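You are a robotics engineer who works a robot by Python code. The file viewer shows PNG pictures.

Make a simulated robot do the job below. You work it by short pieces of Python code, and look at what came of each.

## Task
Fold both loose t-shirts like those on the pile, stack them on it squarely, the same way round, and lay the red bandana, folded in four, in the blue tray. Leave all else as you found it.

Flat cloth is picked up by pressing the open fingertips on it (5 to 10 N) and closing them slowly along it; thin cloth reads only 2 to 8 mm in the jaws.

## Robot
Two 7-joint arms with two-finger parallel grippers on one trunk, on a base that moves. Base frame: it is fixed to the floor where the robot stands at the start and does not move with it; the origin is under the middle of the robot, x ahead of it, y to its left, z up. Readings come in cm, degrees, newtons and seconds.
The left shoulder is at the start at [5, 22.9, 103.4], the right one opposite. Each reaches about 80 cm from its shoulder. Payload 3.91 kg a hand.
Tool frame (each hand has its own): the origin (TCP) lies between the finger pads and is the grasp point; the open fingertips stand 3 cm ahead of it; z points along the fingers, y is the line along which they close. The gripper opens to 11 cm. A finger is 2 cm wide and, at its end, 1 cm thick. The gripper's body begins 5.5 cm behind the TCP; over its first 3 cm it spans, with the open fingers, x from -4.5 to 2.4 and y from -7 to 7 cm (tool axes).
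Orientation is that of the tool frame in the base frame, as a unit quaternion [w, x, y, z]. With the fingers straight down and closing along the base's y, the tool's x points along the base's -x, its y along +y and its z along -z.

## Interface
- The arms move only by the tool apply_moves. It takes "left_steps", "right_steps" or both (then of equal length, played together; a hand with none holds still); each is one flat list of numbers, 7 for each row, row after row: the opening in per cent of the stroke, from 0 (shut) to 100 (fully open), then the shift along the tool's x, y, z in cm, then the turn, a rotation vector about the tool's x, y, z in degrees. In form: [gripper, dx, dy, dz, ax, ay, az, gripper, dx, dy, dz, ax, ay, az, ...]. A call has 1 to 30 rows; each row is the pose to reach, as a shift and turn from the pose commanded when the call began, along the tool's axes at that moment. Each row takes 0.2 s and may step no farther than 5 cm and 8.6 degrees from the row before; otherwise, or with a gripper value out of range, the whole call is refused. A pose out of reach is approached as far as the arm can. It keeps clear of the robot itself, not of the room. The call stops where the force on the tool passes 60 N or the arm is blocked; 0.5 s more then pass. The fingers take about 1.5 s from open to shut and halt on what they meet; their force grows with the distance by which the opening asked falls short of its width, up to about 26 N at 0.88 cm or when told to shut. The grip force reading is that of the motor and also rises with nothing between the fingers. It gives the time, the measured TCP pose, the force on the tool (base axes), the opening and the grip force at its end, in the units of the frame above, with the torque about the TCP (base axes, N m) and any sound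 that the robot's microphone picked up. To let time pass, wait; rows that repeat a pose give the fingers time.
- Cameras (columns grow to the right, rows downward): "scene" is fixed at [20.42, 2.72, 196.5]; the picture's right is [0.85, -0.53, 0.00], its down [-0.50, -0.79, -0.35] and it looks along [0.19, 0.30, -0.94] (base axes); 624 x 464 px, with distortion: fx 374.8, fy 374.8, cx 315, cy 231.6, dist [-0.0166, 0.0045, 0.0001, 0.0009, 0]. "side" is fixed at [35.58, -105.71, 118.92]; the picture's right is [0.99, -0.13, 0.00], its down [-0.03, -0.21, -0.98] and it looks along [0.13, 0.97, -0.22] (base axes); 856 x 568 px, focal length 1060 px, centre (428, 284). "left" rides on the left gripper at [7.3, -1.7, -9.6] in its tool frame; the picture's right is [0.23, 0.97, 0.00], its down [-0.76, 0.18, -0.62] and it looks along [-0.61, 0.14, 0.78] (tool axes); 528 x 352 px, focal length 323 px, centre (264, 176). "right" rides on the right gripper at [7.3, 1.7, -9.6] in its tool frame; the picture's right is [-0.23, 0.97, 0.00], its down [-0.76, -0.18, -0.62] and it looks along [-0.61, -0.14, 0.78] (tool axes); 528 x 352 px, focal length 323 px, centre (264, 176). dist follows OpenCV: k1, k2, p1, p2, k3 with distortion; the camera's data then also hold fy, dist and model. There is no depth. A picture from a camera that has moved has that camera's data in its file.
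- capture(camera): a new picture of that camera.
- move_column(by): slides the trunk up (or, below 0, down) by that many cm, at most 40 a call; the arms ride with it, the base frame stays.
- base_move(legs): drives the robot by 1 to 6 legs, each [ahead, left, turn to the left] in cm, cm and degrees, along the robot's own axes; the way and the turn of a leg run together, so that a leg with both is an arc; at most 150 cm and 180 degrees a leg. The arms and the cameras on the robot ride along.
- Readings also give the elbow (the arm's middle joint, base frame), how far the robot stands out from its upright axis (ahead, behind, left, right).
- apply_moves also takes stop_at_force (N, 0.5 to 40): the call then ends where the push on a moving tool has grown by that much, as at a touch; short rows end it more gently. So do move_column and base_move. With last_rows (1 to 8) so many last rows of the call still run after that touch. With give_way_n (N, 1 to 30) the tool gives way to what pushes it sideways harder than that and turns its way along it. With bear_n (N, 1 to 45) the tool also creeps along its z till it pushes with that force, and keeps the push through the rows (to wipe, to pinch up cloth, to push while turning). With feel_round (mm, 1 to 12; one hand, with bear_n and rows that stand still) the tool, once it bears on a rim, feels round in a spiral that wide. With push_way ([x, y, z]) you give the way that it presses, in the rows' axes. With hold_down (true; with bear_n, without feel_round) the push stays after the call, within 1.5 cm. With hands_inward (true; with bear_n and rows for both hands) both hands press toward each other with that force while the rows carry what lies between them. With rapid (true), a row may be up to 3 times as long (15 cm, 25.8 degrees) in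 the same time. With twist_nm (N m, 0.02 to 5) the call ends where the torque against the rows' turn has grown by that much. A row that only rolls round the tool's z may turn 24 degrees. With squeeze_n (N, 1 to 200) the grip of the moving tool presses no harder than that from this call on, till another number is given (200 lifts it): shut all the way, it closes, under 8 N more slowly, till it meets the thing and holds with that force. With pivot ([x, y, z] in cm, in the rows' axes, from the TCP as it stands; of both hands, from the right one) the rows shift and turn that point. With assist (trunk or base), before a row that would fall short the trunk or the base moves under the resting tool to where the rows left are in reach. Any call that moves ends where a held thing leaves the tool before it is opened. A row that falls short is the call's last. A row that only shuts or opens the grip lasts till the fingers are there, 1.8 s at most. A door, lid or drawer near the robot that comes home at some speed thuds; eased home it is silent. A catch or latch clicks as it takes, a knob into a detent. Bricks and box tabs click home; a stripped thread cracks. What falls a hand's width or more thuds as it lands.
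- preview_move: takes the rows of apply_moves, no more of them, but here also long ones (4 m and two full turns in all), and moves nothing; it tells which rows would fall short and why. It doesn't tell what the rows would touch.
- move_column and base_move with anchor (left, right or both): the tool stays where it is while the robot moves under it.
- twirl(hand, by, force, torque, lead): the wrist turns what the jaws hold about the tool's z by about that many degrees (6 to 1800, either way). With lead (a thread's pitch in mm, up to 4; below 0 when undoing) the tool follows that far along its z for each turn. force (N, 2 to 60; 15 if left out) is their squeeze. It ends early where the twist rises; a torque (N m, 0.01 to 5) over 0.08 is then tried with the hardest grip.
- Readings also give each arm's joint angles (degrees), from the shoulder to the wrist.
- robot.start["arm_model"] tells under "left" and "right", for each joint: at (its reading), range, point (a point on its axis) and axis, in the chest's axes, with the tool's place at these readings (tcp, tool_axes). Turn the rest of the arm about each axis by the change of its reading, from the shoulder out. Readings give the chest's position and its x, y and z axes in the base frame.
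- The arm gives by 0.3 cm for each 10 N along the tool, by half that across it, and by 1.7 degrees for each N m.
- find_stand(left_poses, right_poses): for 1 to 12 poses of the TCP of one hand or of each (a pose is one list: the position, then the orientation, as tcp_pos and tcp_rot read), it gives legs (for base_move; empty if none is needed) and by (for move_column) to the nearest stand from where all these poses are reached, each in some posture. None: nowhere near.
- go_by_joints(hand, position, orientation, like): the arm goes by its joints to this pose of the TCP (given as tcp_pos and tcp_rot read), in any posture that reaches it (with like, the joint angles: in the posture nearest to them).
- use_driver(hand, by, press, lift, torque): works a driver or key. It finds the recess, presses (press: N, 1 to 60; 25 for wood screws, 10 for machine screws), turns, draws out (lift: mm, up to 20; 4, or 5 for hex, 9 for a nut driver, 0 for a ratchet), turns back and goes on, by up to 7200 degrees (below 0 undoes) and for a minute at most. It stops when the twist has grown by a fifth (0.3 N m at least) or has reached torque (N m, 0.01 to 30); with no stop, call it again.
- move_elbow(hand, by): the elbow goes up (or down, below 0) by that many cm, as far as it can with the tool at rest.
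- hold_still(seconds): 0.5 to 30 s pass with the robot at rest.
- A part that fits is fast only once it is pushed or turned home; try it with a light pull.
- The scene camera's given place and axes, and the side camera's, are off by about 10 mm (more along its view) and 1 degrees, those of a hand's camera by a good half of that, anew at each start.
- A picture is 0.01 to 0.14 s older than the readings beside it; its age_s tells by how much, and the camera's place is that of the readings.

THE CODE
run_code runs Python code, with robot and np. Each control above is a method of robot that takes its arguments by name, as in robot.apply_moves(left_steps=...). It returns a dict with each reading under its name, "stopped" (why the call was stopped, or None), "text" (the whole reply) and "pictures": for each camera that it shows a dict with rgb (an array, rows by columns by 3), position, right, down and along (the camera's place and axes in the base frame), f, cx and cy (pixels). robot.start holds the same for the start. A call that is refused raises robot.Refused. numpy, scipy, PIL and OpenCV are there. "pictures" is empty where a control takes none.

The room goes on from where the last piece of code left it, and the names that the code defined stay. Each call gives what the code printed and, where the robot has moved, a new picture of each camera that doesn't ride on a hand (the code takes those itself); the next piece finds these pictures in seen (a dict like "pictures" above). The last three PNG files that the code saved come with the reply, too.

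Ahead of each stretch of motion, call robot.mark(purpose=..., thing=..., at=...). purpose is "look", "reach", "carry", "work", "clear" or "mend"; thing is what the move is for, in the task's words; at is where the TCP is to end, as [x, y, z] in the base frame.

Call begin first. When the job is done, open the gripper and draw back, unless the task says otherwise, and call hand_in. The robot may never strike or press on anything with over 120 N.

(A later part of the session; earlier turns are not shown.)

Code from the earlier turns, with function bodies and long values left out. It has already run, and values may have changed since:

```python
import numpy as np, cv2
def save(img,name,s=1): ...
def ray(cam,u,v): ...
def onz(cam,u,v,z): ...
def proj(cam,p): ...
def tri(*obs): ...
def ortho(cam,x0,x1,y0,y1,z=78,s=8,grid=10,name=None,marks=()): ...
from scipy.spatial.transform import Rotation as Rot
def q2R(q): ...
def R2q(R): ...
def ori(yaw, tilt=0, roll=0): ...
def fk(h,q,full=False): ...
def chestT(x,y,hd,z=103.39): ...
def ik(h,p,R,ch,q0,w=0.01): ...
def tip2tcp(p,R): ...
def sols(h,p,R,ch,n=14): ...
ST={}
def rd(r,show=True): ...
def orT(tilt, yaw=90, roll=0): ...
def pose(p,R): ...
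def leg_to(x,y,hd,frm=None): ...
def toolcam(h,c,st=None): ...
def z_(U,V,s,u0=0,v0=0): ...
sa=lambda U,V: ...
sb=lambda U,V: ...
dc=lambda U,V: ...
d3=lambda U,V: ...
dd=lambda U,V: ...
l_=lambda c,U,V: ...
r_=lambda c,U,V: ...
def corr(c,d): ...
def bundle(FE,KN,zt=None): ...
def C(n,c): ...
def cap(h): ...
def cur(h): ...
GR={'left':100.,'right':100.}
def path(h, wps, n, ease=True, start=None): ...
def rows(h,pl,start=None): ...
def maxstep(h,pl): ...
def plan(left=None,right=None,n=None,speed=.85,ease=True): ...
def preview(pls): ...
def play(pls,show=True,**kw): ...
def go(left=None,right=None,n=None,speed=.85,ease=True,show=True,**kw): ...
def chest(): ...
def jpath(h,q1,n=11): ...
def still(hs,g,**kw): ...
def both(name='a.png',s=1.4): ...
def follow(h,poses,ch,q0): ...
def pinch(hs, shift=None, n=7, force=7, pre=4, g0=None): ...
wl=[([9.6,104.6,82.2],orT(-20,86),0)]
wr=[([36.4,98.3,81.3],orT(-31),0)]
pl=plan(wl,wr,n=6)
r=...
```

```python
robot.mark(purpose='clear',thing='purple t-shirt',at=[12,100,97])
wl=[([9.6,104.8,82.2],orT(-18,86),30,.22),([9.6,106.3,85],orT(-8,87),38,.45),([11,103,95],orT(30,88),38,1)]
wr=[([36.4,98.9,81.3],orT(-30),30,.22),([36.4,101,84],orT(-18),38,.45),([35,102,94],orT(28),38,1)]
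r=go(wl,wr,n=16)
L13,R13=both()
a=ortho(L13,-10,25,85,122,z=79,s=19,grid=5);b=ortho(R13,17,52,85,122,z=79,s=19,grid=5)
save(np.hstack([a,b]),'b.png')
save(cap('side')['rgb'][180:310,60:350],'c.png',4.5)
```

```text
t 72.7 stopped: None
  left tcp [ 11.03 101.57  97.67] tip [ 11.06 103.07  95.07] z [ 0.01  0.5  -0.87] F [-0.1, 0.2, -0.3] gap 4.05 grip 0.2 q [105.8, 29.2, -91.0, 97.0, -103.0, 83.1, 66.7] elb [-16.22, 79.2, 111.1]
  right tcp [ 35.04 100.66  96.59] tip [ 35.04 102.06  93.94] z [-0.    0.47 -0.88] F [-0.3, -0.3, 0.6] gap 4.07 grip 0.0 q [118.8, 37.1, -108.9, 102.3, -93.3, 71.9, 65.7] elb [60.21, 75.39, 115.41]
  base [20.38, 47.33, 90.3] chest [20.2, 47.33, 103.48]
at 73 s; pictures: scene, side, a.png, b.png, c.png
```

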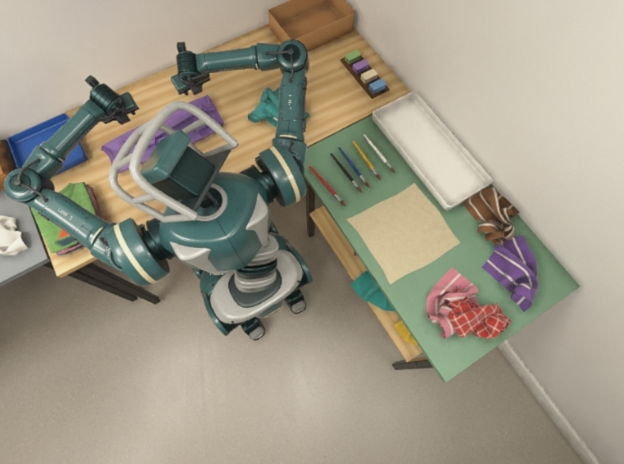

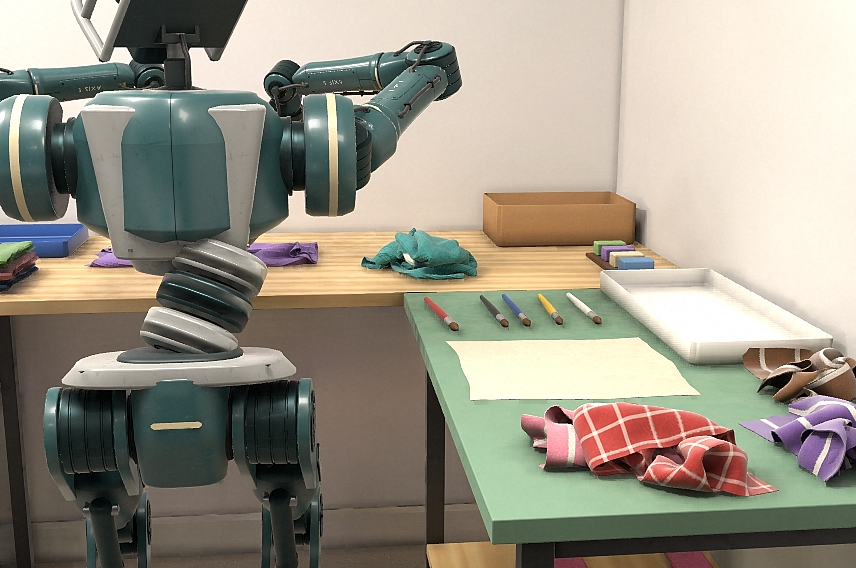

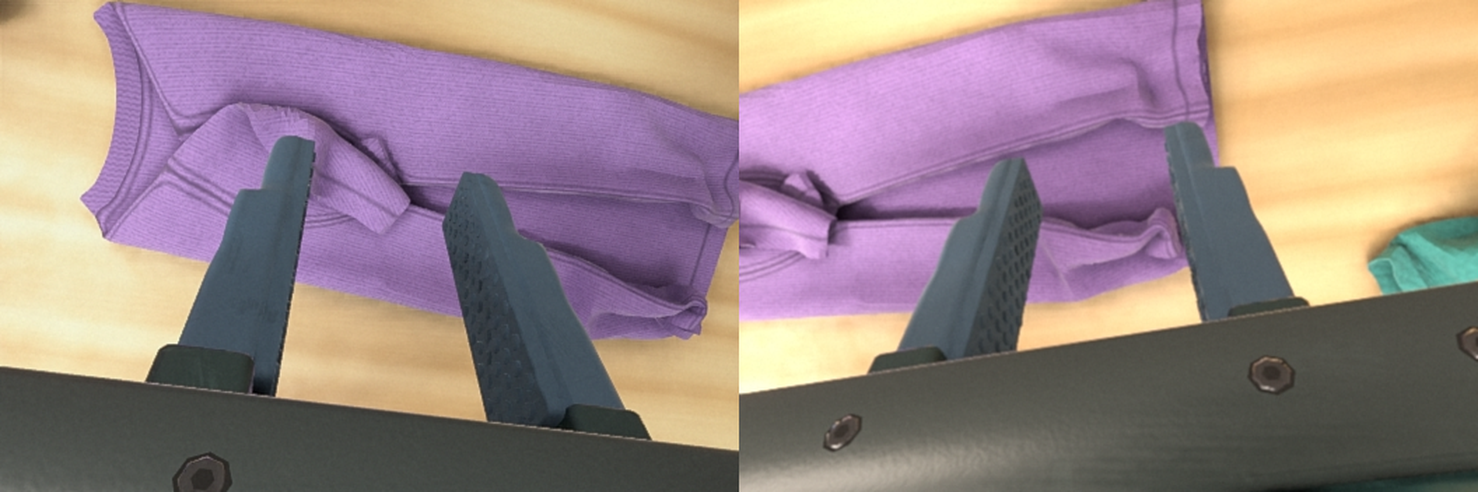

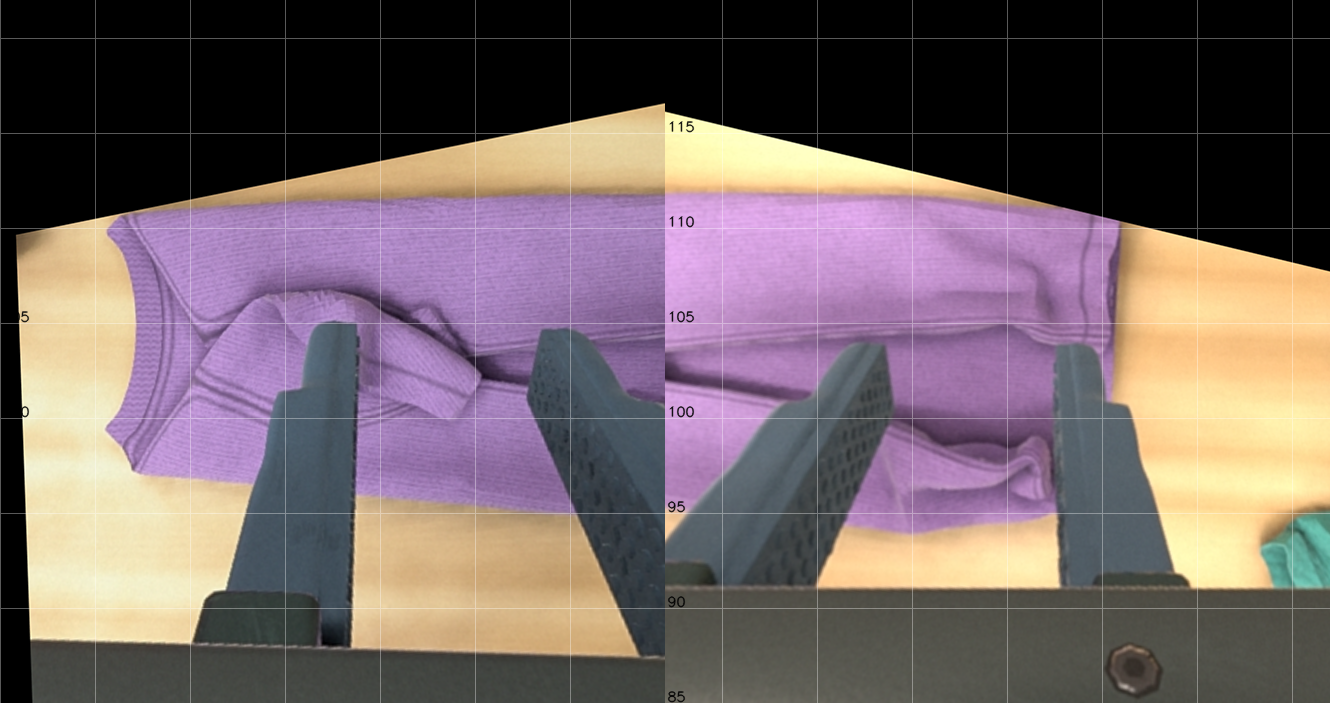

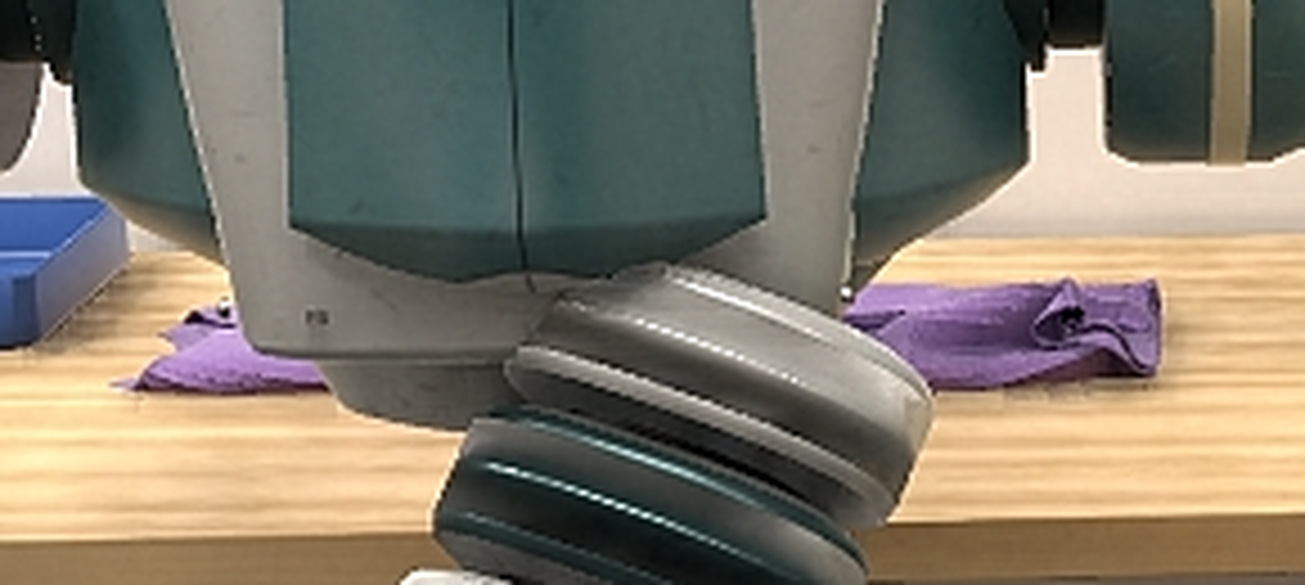

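```python
robot.mark(purpose='reach',thing='purple t-shirt, shoulder flaps',at=[1.6,104,87])
r=rd(robot.base_move(legs=[leg_to(14,55.5,90)]),False)
L14,R14=cap('left'),cap('right')
pl=plan([([1.6,104,84],orT(0,0),32)],[([38,107.5,87],orT(0,90),42)],speed=.9)
r=preview(pl)
if 'every row' in r['text']:
    r=play(pl)
    L15,R15=both()
    a=ortho(L15,-12,18,90,120,z=79,s=22,grid=5);b=ortho(R15,20,50,88,118,z=79,s=22,grid=5)
    save(np.hstack([a,b]),'b.png')
    save(np.hstack([L14['rgb'],R14['rgb']]),'c.png',1.4)
```

```text
15 rows; every row is in reach
t 78.0 stopped: None
  left tcp [  1.58 103.96  87.01] tip [  1.59 103.95  84.01] z [ 0. -0. -1.] F [0.0, -0.1, 0.0] gap 3.45 grip 0.0 q [96.3, 31.9, -94.1, 92.5, -84.4, 88.9, -29.7] elb [-23.58, 87.5, 106.29]
  right tcp [ 37.98 107.38  90.01] tip [ 37.98 107.39  87.01] z [-0.  0. -1.] F [0.0, -0.1, 0.2] gap 4.67 grip 0.0 q [109.9, 41.6, -109.9, 85.7, -74.8, 84.7, 40.7] elb [56.11, 83.4, 111.19]
  base [14.02, 55.39, 90.0] chest [14.01, 55.24, 103.47]
at 78 s; pictures: scene, side, a.png, b.png, c.png
```

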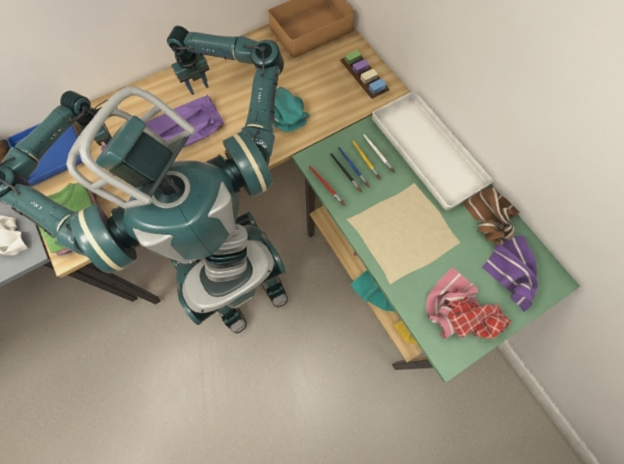

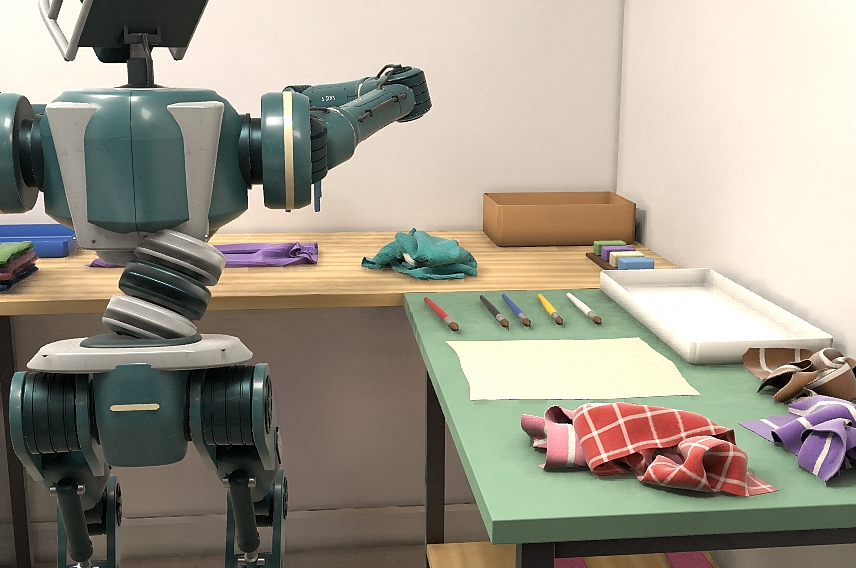

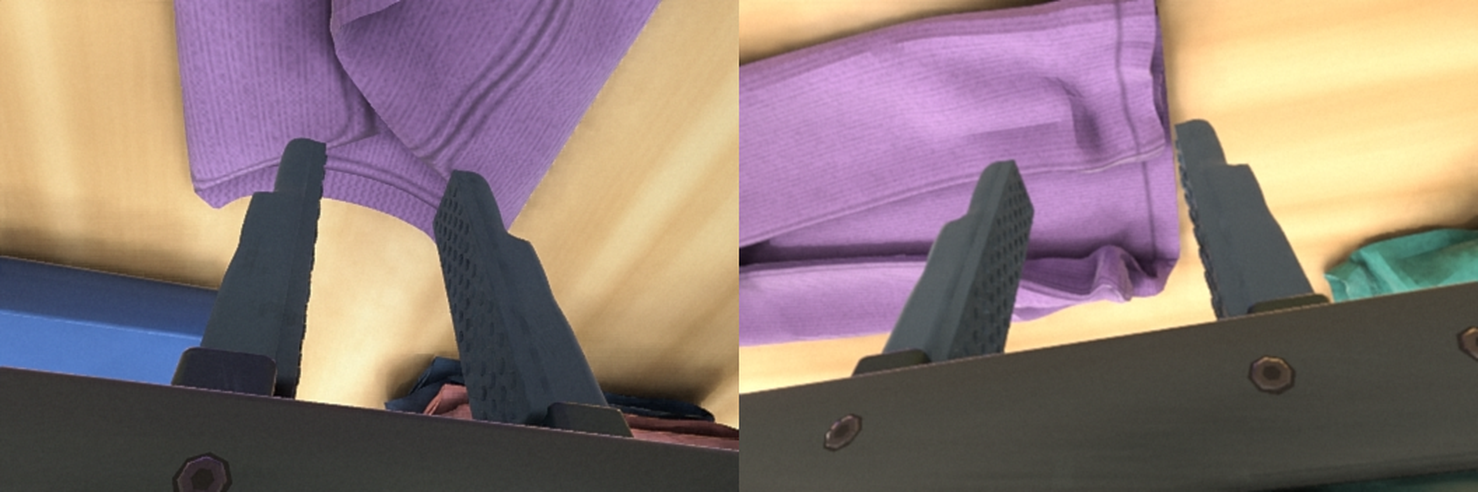

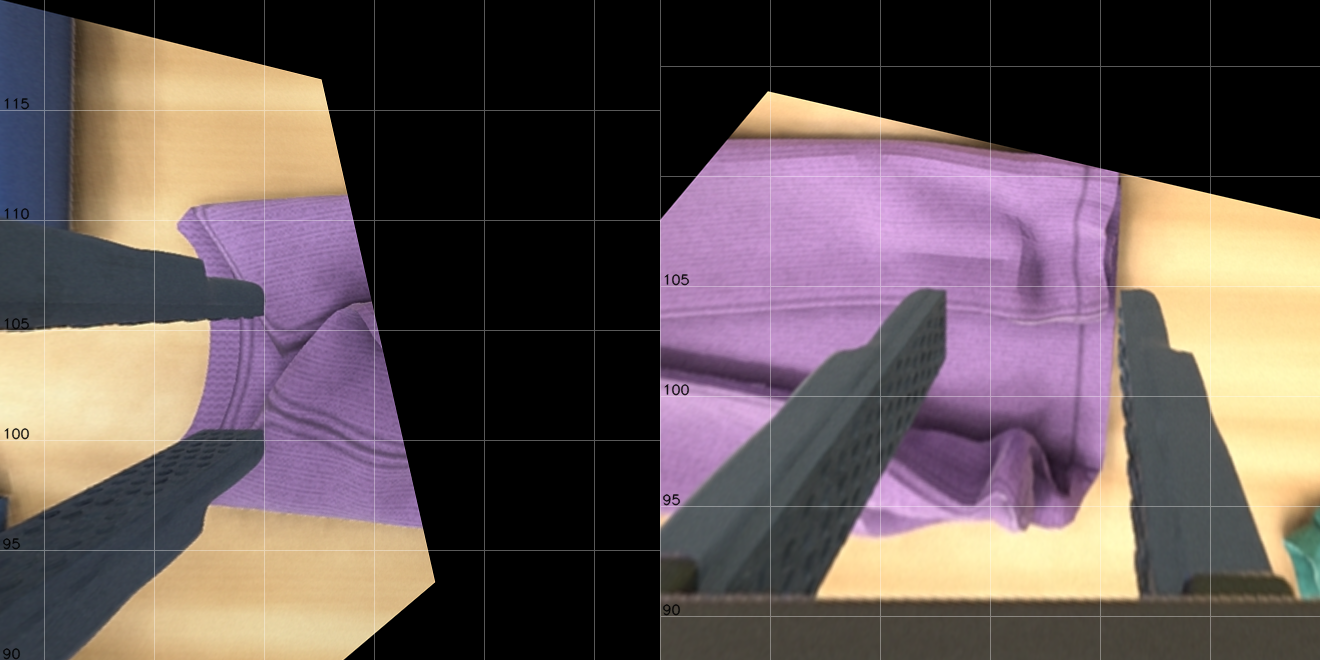

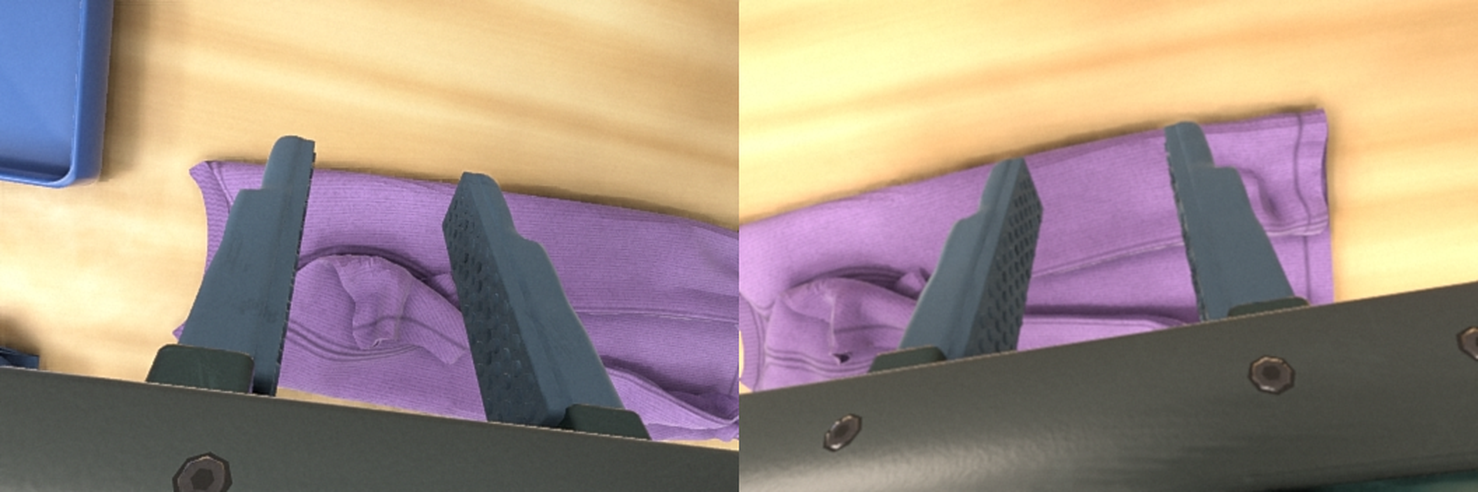

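```python
robot.mark(purpose='work',thing='purple t-shirt, widen the fold at the shoulders',at=[1.6,105,82])
r=go([([1.7,103.9,79.7],orT(0,0),32)],n=5,show=False)
_,R=cur('left');rw=[32,0,0,0,0,0,0]*4
for i in range(1,11): rw+=[32+5.9*i]+list(map(float,R.T@np.array([0,1.1,0])*i/10))+[0,0,0]
r=rd(robot.apply_moves(left_steps=rw,bear_n=4));GR['left']=91
L16=cap('left');save(L16['rgb'],'a.png',2)
a=ortho(L16,-12,18,90,120,z=78.8,s=22,grid=5);b=ortho(cap('scene'),-12,50,85,120,z=78.8,s=12,grid=5,name='c.png')
save(a,'b.png')
```

```text
t 82.7 stopped: None
  left tcp [  1.73 105.05  81.48] tip [  1.72 105.06  78.48] z [-0.  0. -1.] F [-0.2, -1.5, 4.0] gap 9.96 grip 0.0 q [90.9, 30.4, -96.7, 89.7, -89.4, 83.7, -30.7] elb [-22.8, 87.99, 103.7]
  right tcp [ 38.   107.36  90.03] tip [ 37.99 107.37  87.03] z [-0.  0. -1.] F [-0.1, 0.0, -0.1] gap 4.67 grip 0.0 q [109.9, 41.6, -109.9, 85.7, -74.8, 84.7, 40.7] elb [56.08, 83.39, 111.1]
  base [14.02, 55.39, 90.0] chest [14.01, 55.21, 103.47]
at 85 s; pictures: scene, side, a.png, c.png, b.png
```

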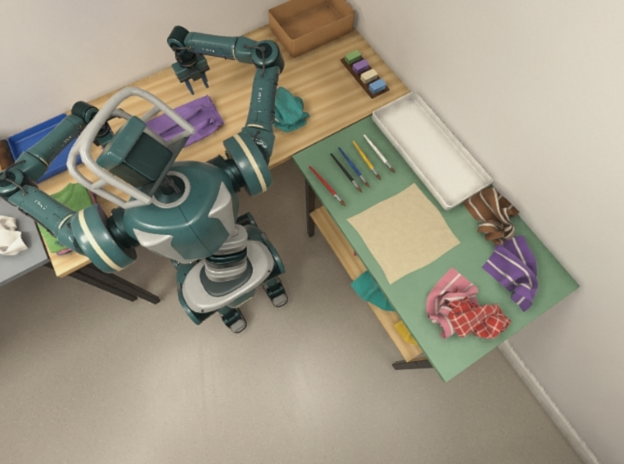

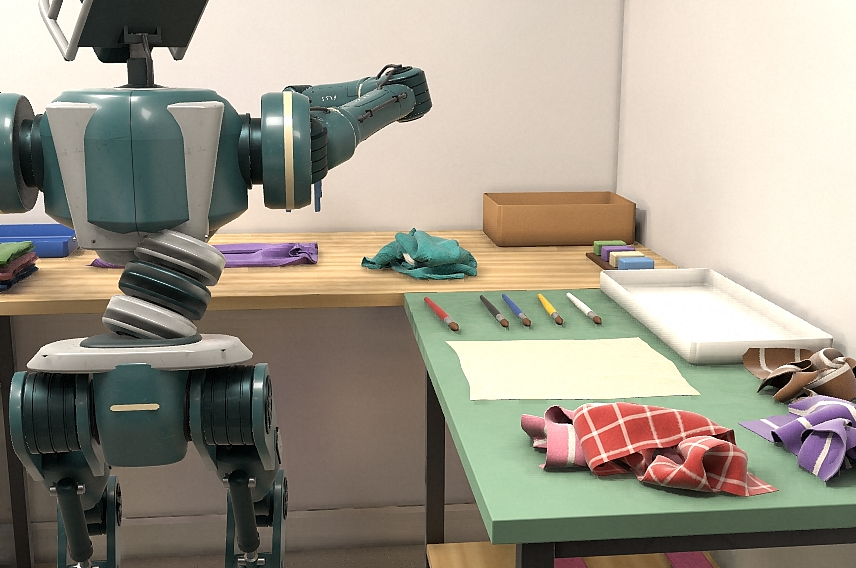

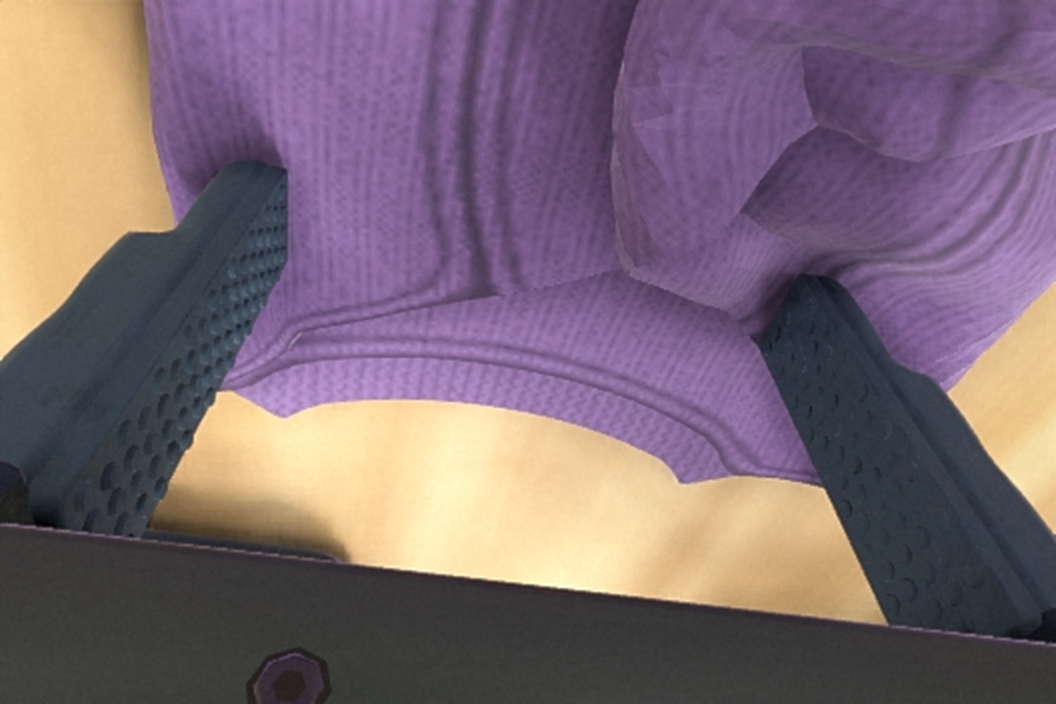

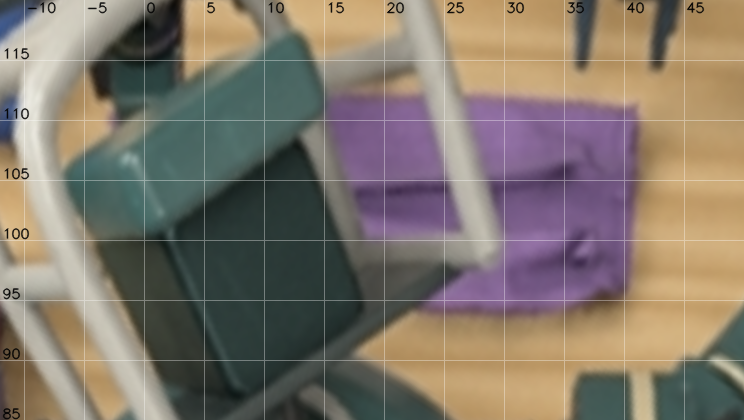

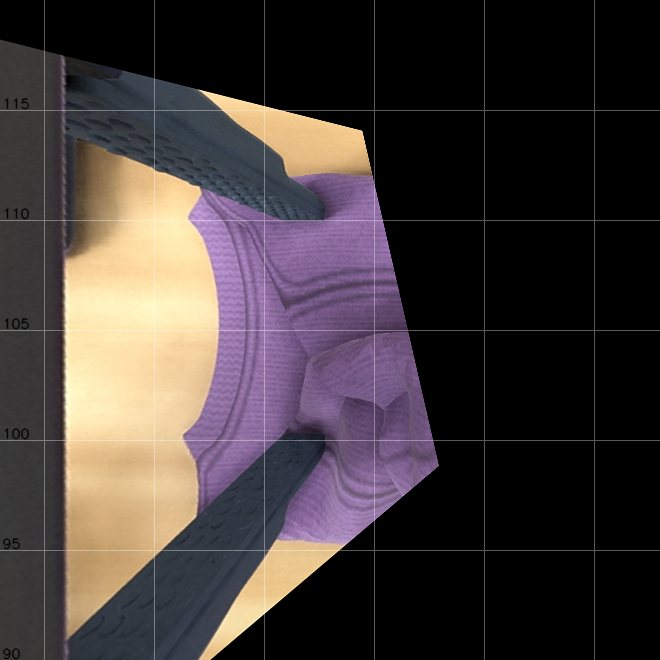

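```python
robot.mark(purpose='reach',thing='purple t-shirt, hem corners',at=[37.3,97,87])
wl=[([2,104.5,85],orT(0,5),91,.15),([17,99,89],orT(18,45),65,.55),([37,97,84.5],orT(35,90),38,1)]
wr=[([38.1,107.8,84],orT(0,90),38)]
pl=plan(wl,wr,speed=.9);r=preview(pl)
ch=chest()
follow('left',[([36,98,79],orT(35)),([18,98.5,94.5],orT(35)),([1.5,99,81],orT(35))],ch,[100,10,-90,60,-100,70,60])
def lean(R,a): return Rot.from_euler('y',a,degrees=True).as_matrix()@R   # a>0: fingers point toward -x
follow('right',[([36,107.8,79],orT(0)),([18,108.3,94.5],orT(0)),([1.5,108.9,81],lean(orT(0),10))],ch,ST['right_joint angles'])
```

```text
18 rows; left hand would fall short: row 17, 18 (row 17: joint 2 at its end (1 is at the shoulder); short by 1.0 cm and 2.0 degrees; no clear posture reaches the last pose from here; it does with the base -7.1 cm ahead and -7.1 to the left; it does with the tool turned by [11.0, -9.0, -6.0] degrees about the base axes; with assist the robot looks for a place from which the rows are in reach)
   left [36 98 79] [  76.  -23.  -90.   74. -139.   95.   95.] err 0.72 elbow [ 5. 87. 97.] wrist [35. 85. 97.]
   left [18. 98. 94.] [  87.    5.  -71.  110. -123.  114.   91.] err 0.00 elbow [-10.  91. 103.] wrist [ 18.  86. 113.]
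   left [ 2. 99. 81.] [  71.   42.  -80.  132. -138.   94.   84.] err 0.00 elbow [-28.  83.  96.] wrist [ 1. 86. 99.]
   right [ 36. 108.  79.] [ 102.   38. -113.   85.  -79.   76.   44.] err 0.00 elbow [ 55.  85. 108.] wrist [ 36. 108. 101.]
   right [ 18. 108.  94.] [ 112.   11. -103.   66.  -67.   92.   53.] err 0.00 elbow [ 41.  89. 115.] wrist [ 18. 108. 116.]
   right [  2. 109.  81.] [  95.  -12. -104.   44.  -69.   75.   53.] err 0.00 elbow [ 29.  90. 106.] wrist [  5. 109. 103.]
at 86 s; pictures: scene, side
```

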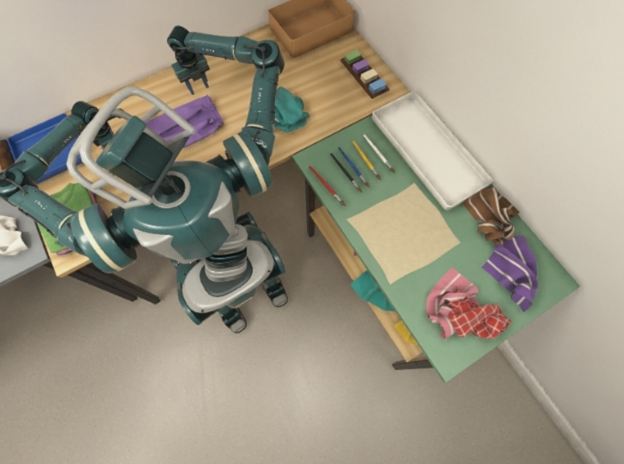

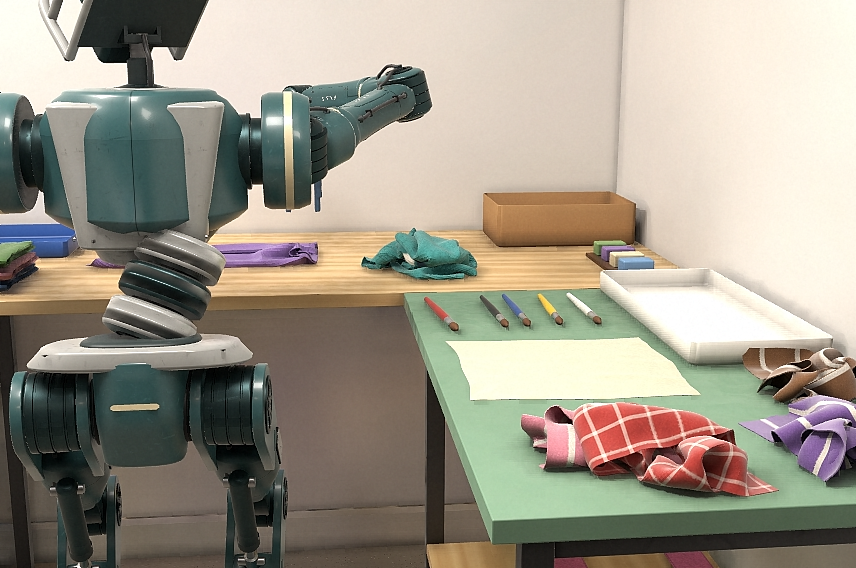

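```python
wl=[([2,104.5,85],orT(0,5),91,.15),([17,100,89],orT(16,40),65,.55),([37,97.6,84],orT(32,75),38,1)]
pl=plan(wl,wr,speed=.9);r=preview(pl)
follow('left',[([37.3,98.2,79],orT(32,75))],ch,[100,10,-90,60,-100,70,60])
if 'every row' in r['text']:
    r=play(pl)
    L17,R17=both()
    a=ortho(L17,22,48,88,116,z=78.8,s=24,grid=5);b=ortho(R17,22,48,88,116,z=78.8,s=24,grid=5)
    save(np.hstack([a,b]),'b.png')
```

```text
16 rows; every row is in reach
   left [37. 98. 79.] [  92.  -23. -103.   74. -117.   75.   89.] err 0.00 elbow [  5.  88. 104.] wrist [34. 87. 98.]
t 92.5 stopped: None
  left tcp [36.57 96.19 86.27] tip [36.98 97.73 83.73] z [ 0.14  0.51 -0.85] F [-0.2, -0.1, -0.2] gap 4.16 grip 0.1 q [97.8, -21.5, -98.8, 77.0, -112.8, 77.8, 88.7] elb [4.28, 88.2, 106.98]
  right tcp [ 38.03 107.82  86.99] tip [ 38.06 107.81  83.99] z [ 0.01 -0.   -1.  ] F [-0.3, -0.1, 0.0] gap 4.37 grip 0.0 q [106.7, 40.9, -110.9, 84.9, -76.8, 82.0, 40.7] elb [55.8, 83.97, 109.9]
  base [14.02, 55.39, 90.0] chest [14.0, 55.25, 103.52]
at 93 s; pictures: scene, side, a.png, b.png
```

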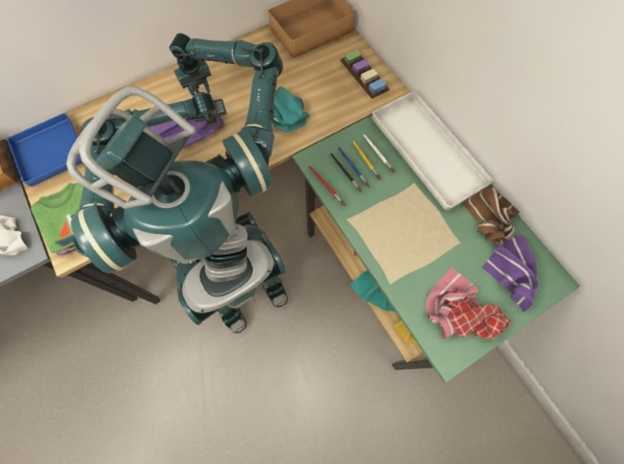

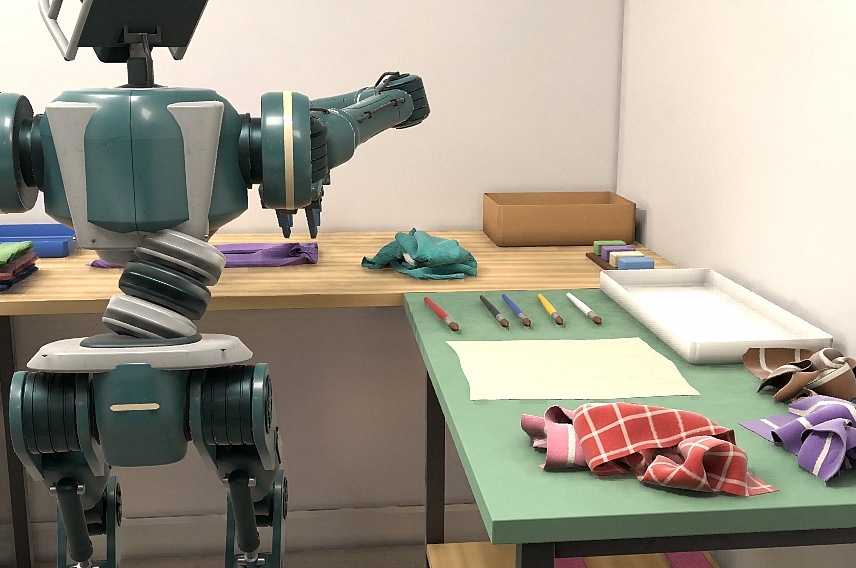

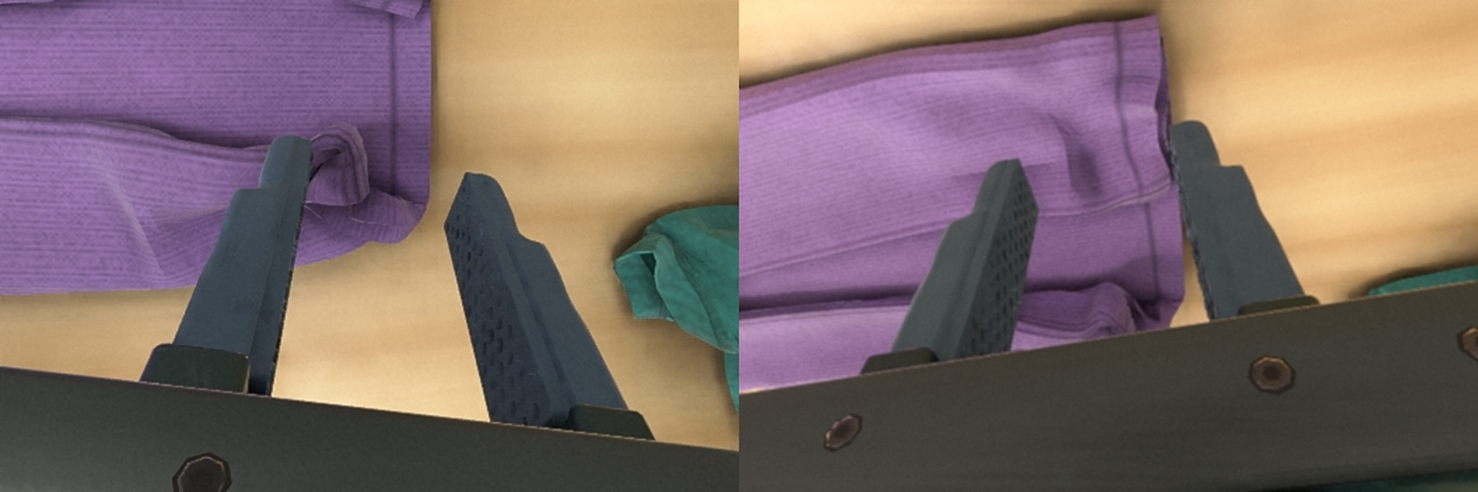

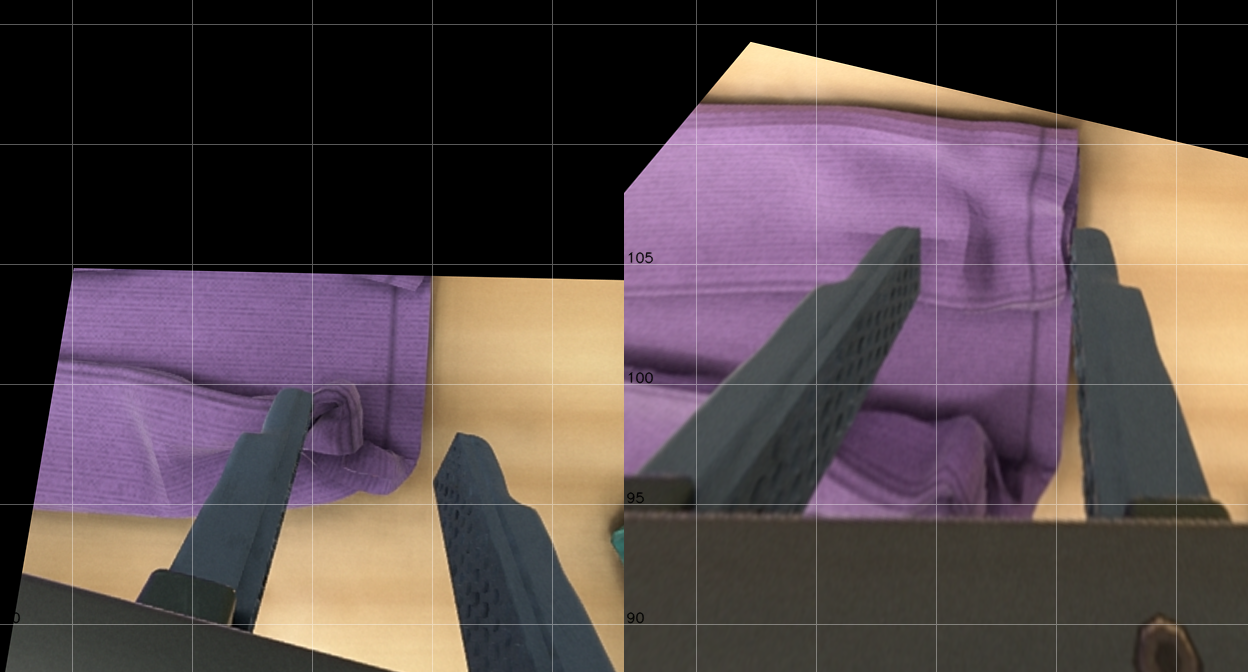

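```python
r=go([([36.85,98.2,79.6],orT(32,75),38)],[([37.6,107.8,79.2],orT(0,90),38)],n=6,show=False)
r=pinch(['left','right'],{'left':[-1.75,.45,0],'right':[-1.8,0,0]},n=7)
L18,R18=both()
save(cap('side')['rgb'][180:310,160:400],'c.png',4.5)
```

```text
t 97.0 stopped: None
  left tcp [35.01 97.57 81.58] tip [35.45 99.11 79.04] z [ 0.15  0.51 -0.85] F [2.3, -0.1, 7.4] gap 0.62 grip 7.1 q [93.3, -18.9, -103.8, 78.1, -117.0, 73.1, 90.1] elb [3.02, 88.88, 104.6]
  right tcp [ 35.89 107.87  81.72] tip [ 35.88 107.87  78.72] z [-0. -0. -1.] F [2.3, -0.5, 7.6] gap 0.78 grip 14.6 q [101.9, 37.8, -113.3, 84.5, -78.5, 75.3, 43.5] elb [54.51, 85.5, 107.89]
  base [14.03, 55.39, 90.0] chest [14.01, 55.17, 103.41]
at 97 s; pictures: scene, side, a.png, c.png
```

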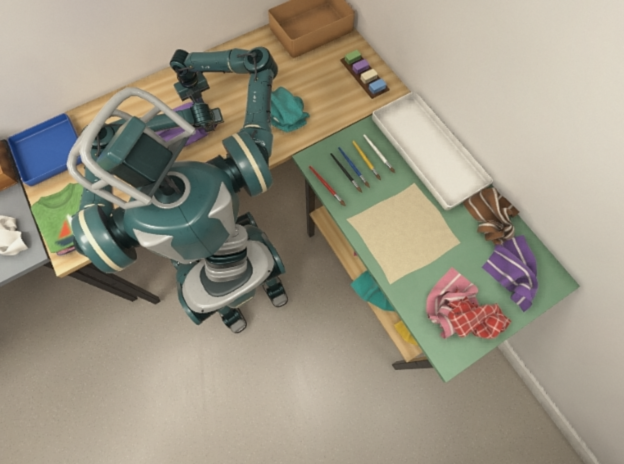

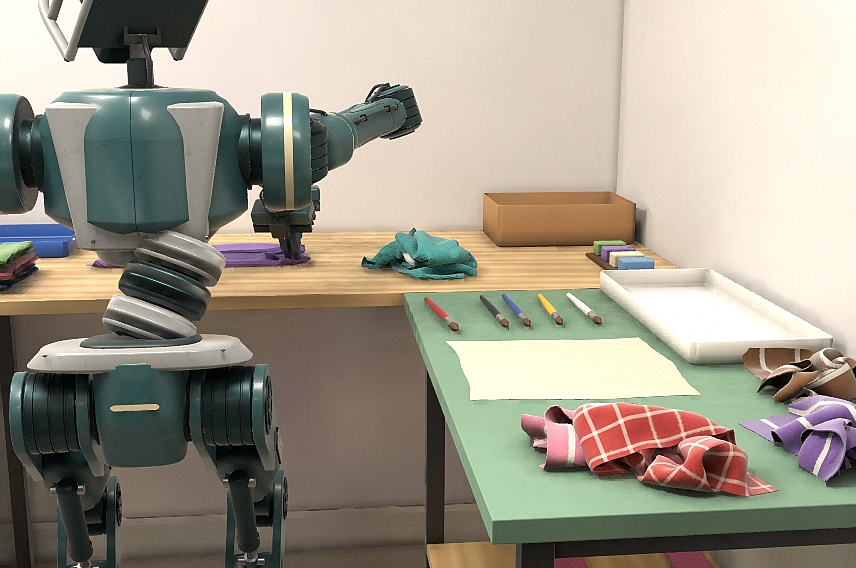

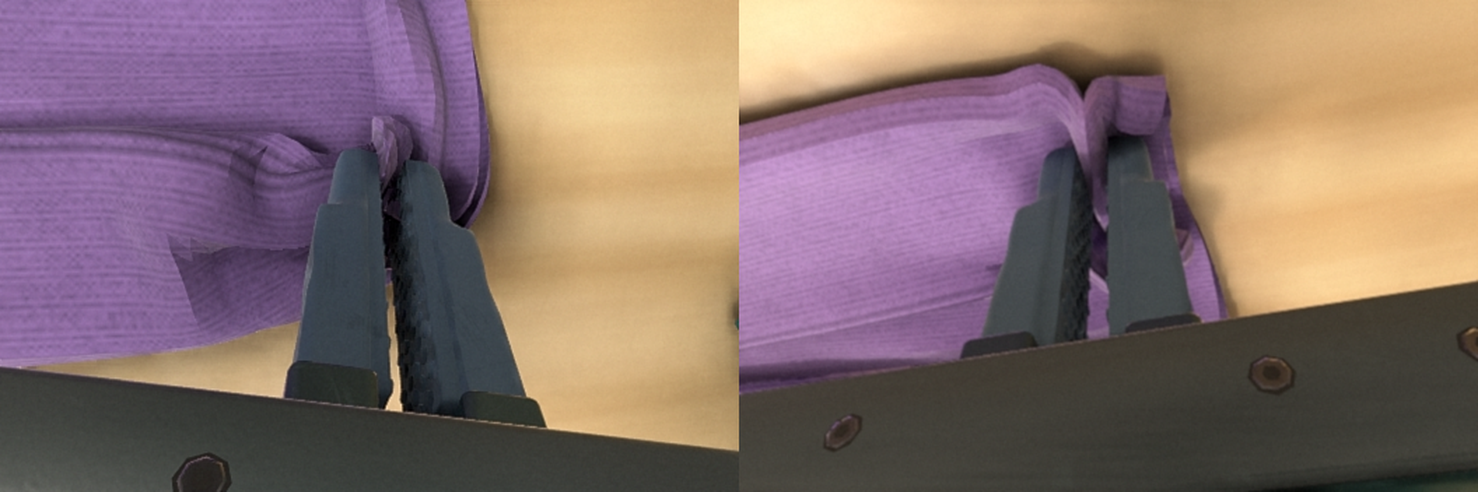

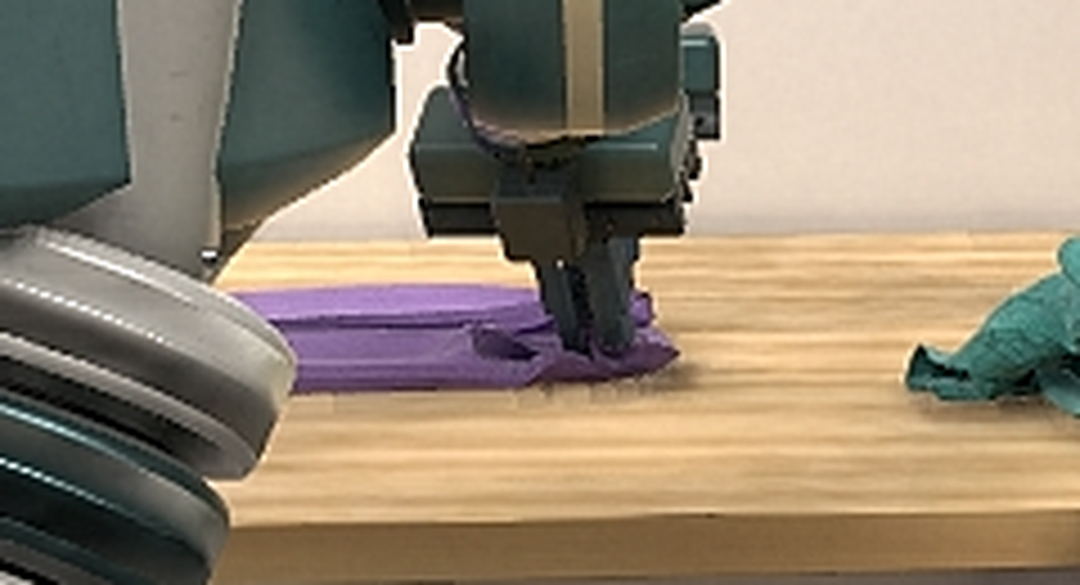

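```python
robot.mark(purpose='work',thing='purple t-shirt, fold hem to collar',at=[19,103,97])
wl=[([32,98.9,85],orT(32,77),0,.33),([26,98.9,91.5],orT(32,80),0,.7),([19,99,94.3],orT(32,84),0,1)]
wr=[([32.3,108,84.8],orT(0),0,.33),([26.2,108.3,91.5],orT(0),0,.7),([19.2,108.6,94.3],lean(orT(0),2),0,1)]
pl=plan(wl,wr,n=13);r=preview(pl)
if 'every row' in r['text']:
    r=play(pl)
    L19,R19=both()
    save(cap('side')['rgb'][150:310,120:400],'c.png',4.5)
```

```text
13 rows; every row is in reach
t 100.1 stopped: None
  left tcp [18.84 97.6  96.64] tip [18.99 99.17 94.09] z [ 0.05  0.52 -0.85] F [0.3, 0.0, -0.4] gap 0.46 grip 25.5 q [108.3, 9.7, -89.5, 107.1, -103.2, 89.4, 91.7] elb [-12.1, 89.6, 113.2]
  right tcp [ 19.21 108.47  96.95] tip [ 19.11 108.48  93.95] z [-0.03  0.   -1.  ] F [-0.2, -0.3, -0.2] gap 0.76 grip 14.4 q [112.3, 13.9, -103.2, 68.8, -66.2, 89.4, 52.1] elb [42.5, 88.7, 114.58]
  base [14.02, 55.39, 90.0] chest [14.01, 55.24, 103.43]
at 100 s; pictures: scene, side, a.png, c.png
```

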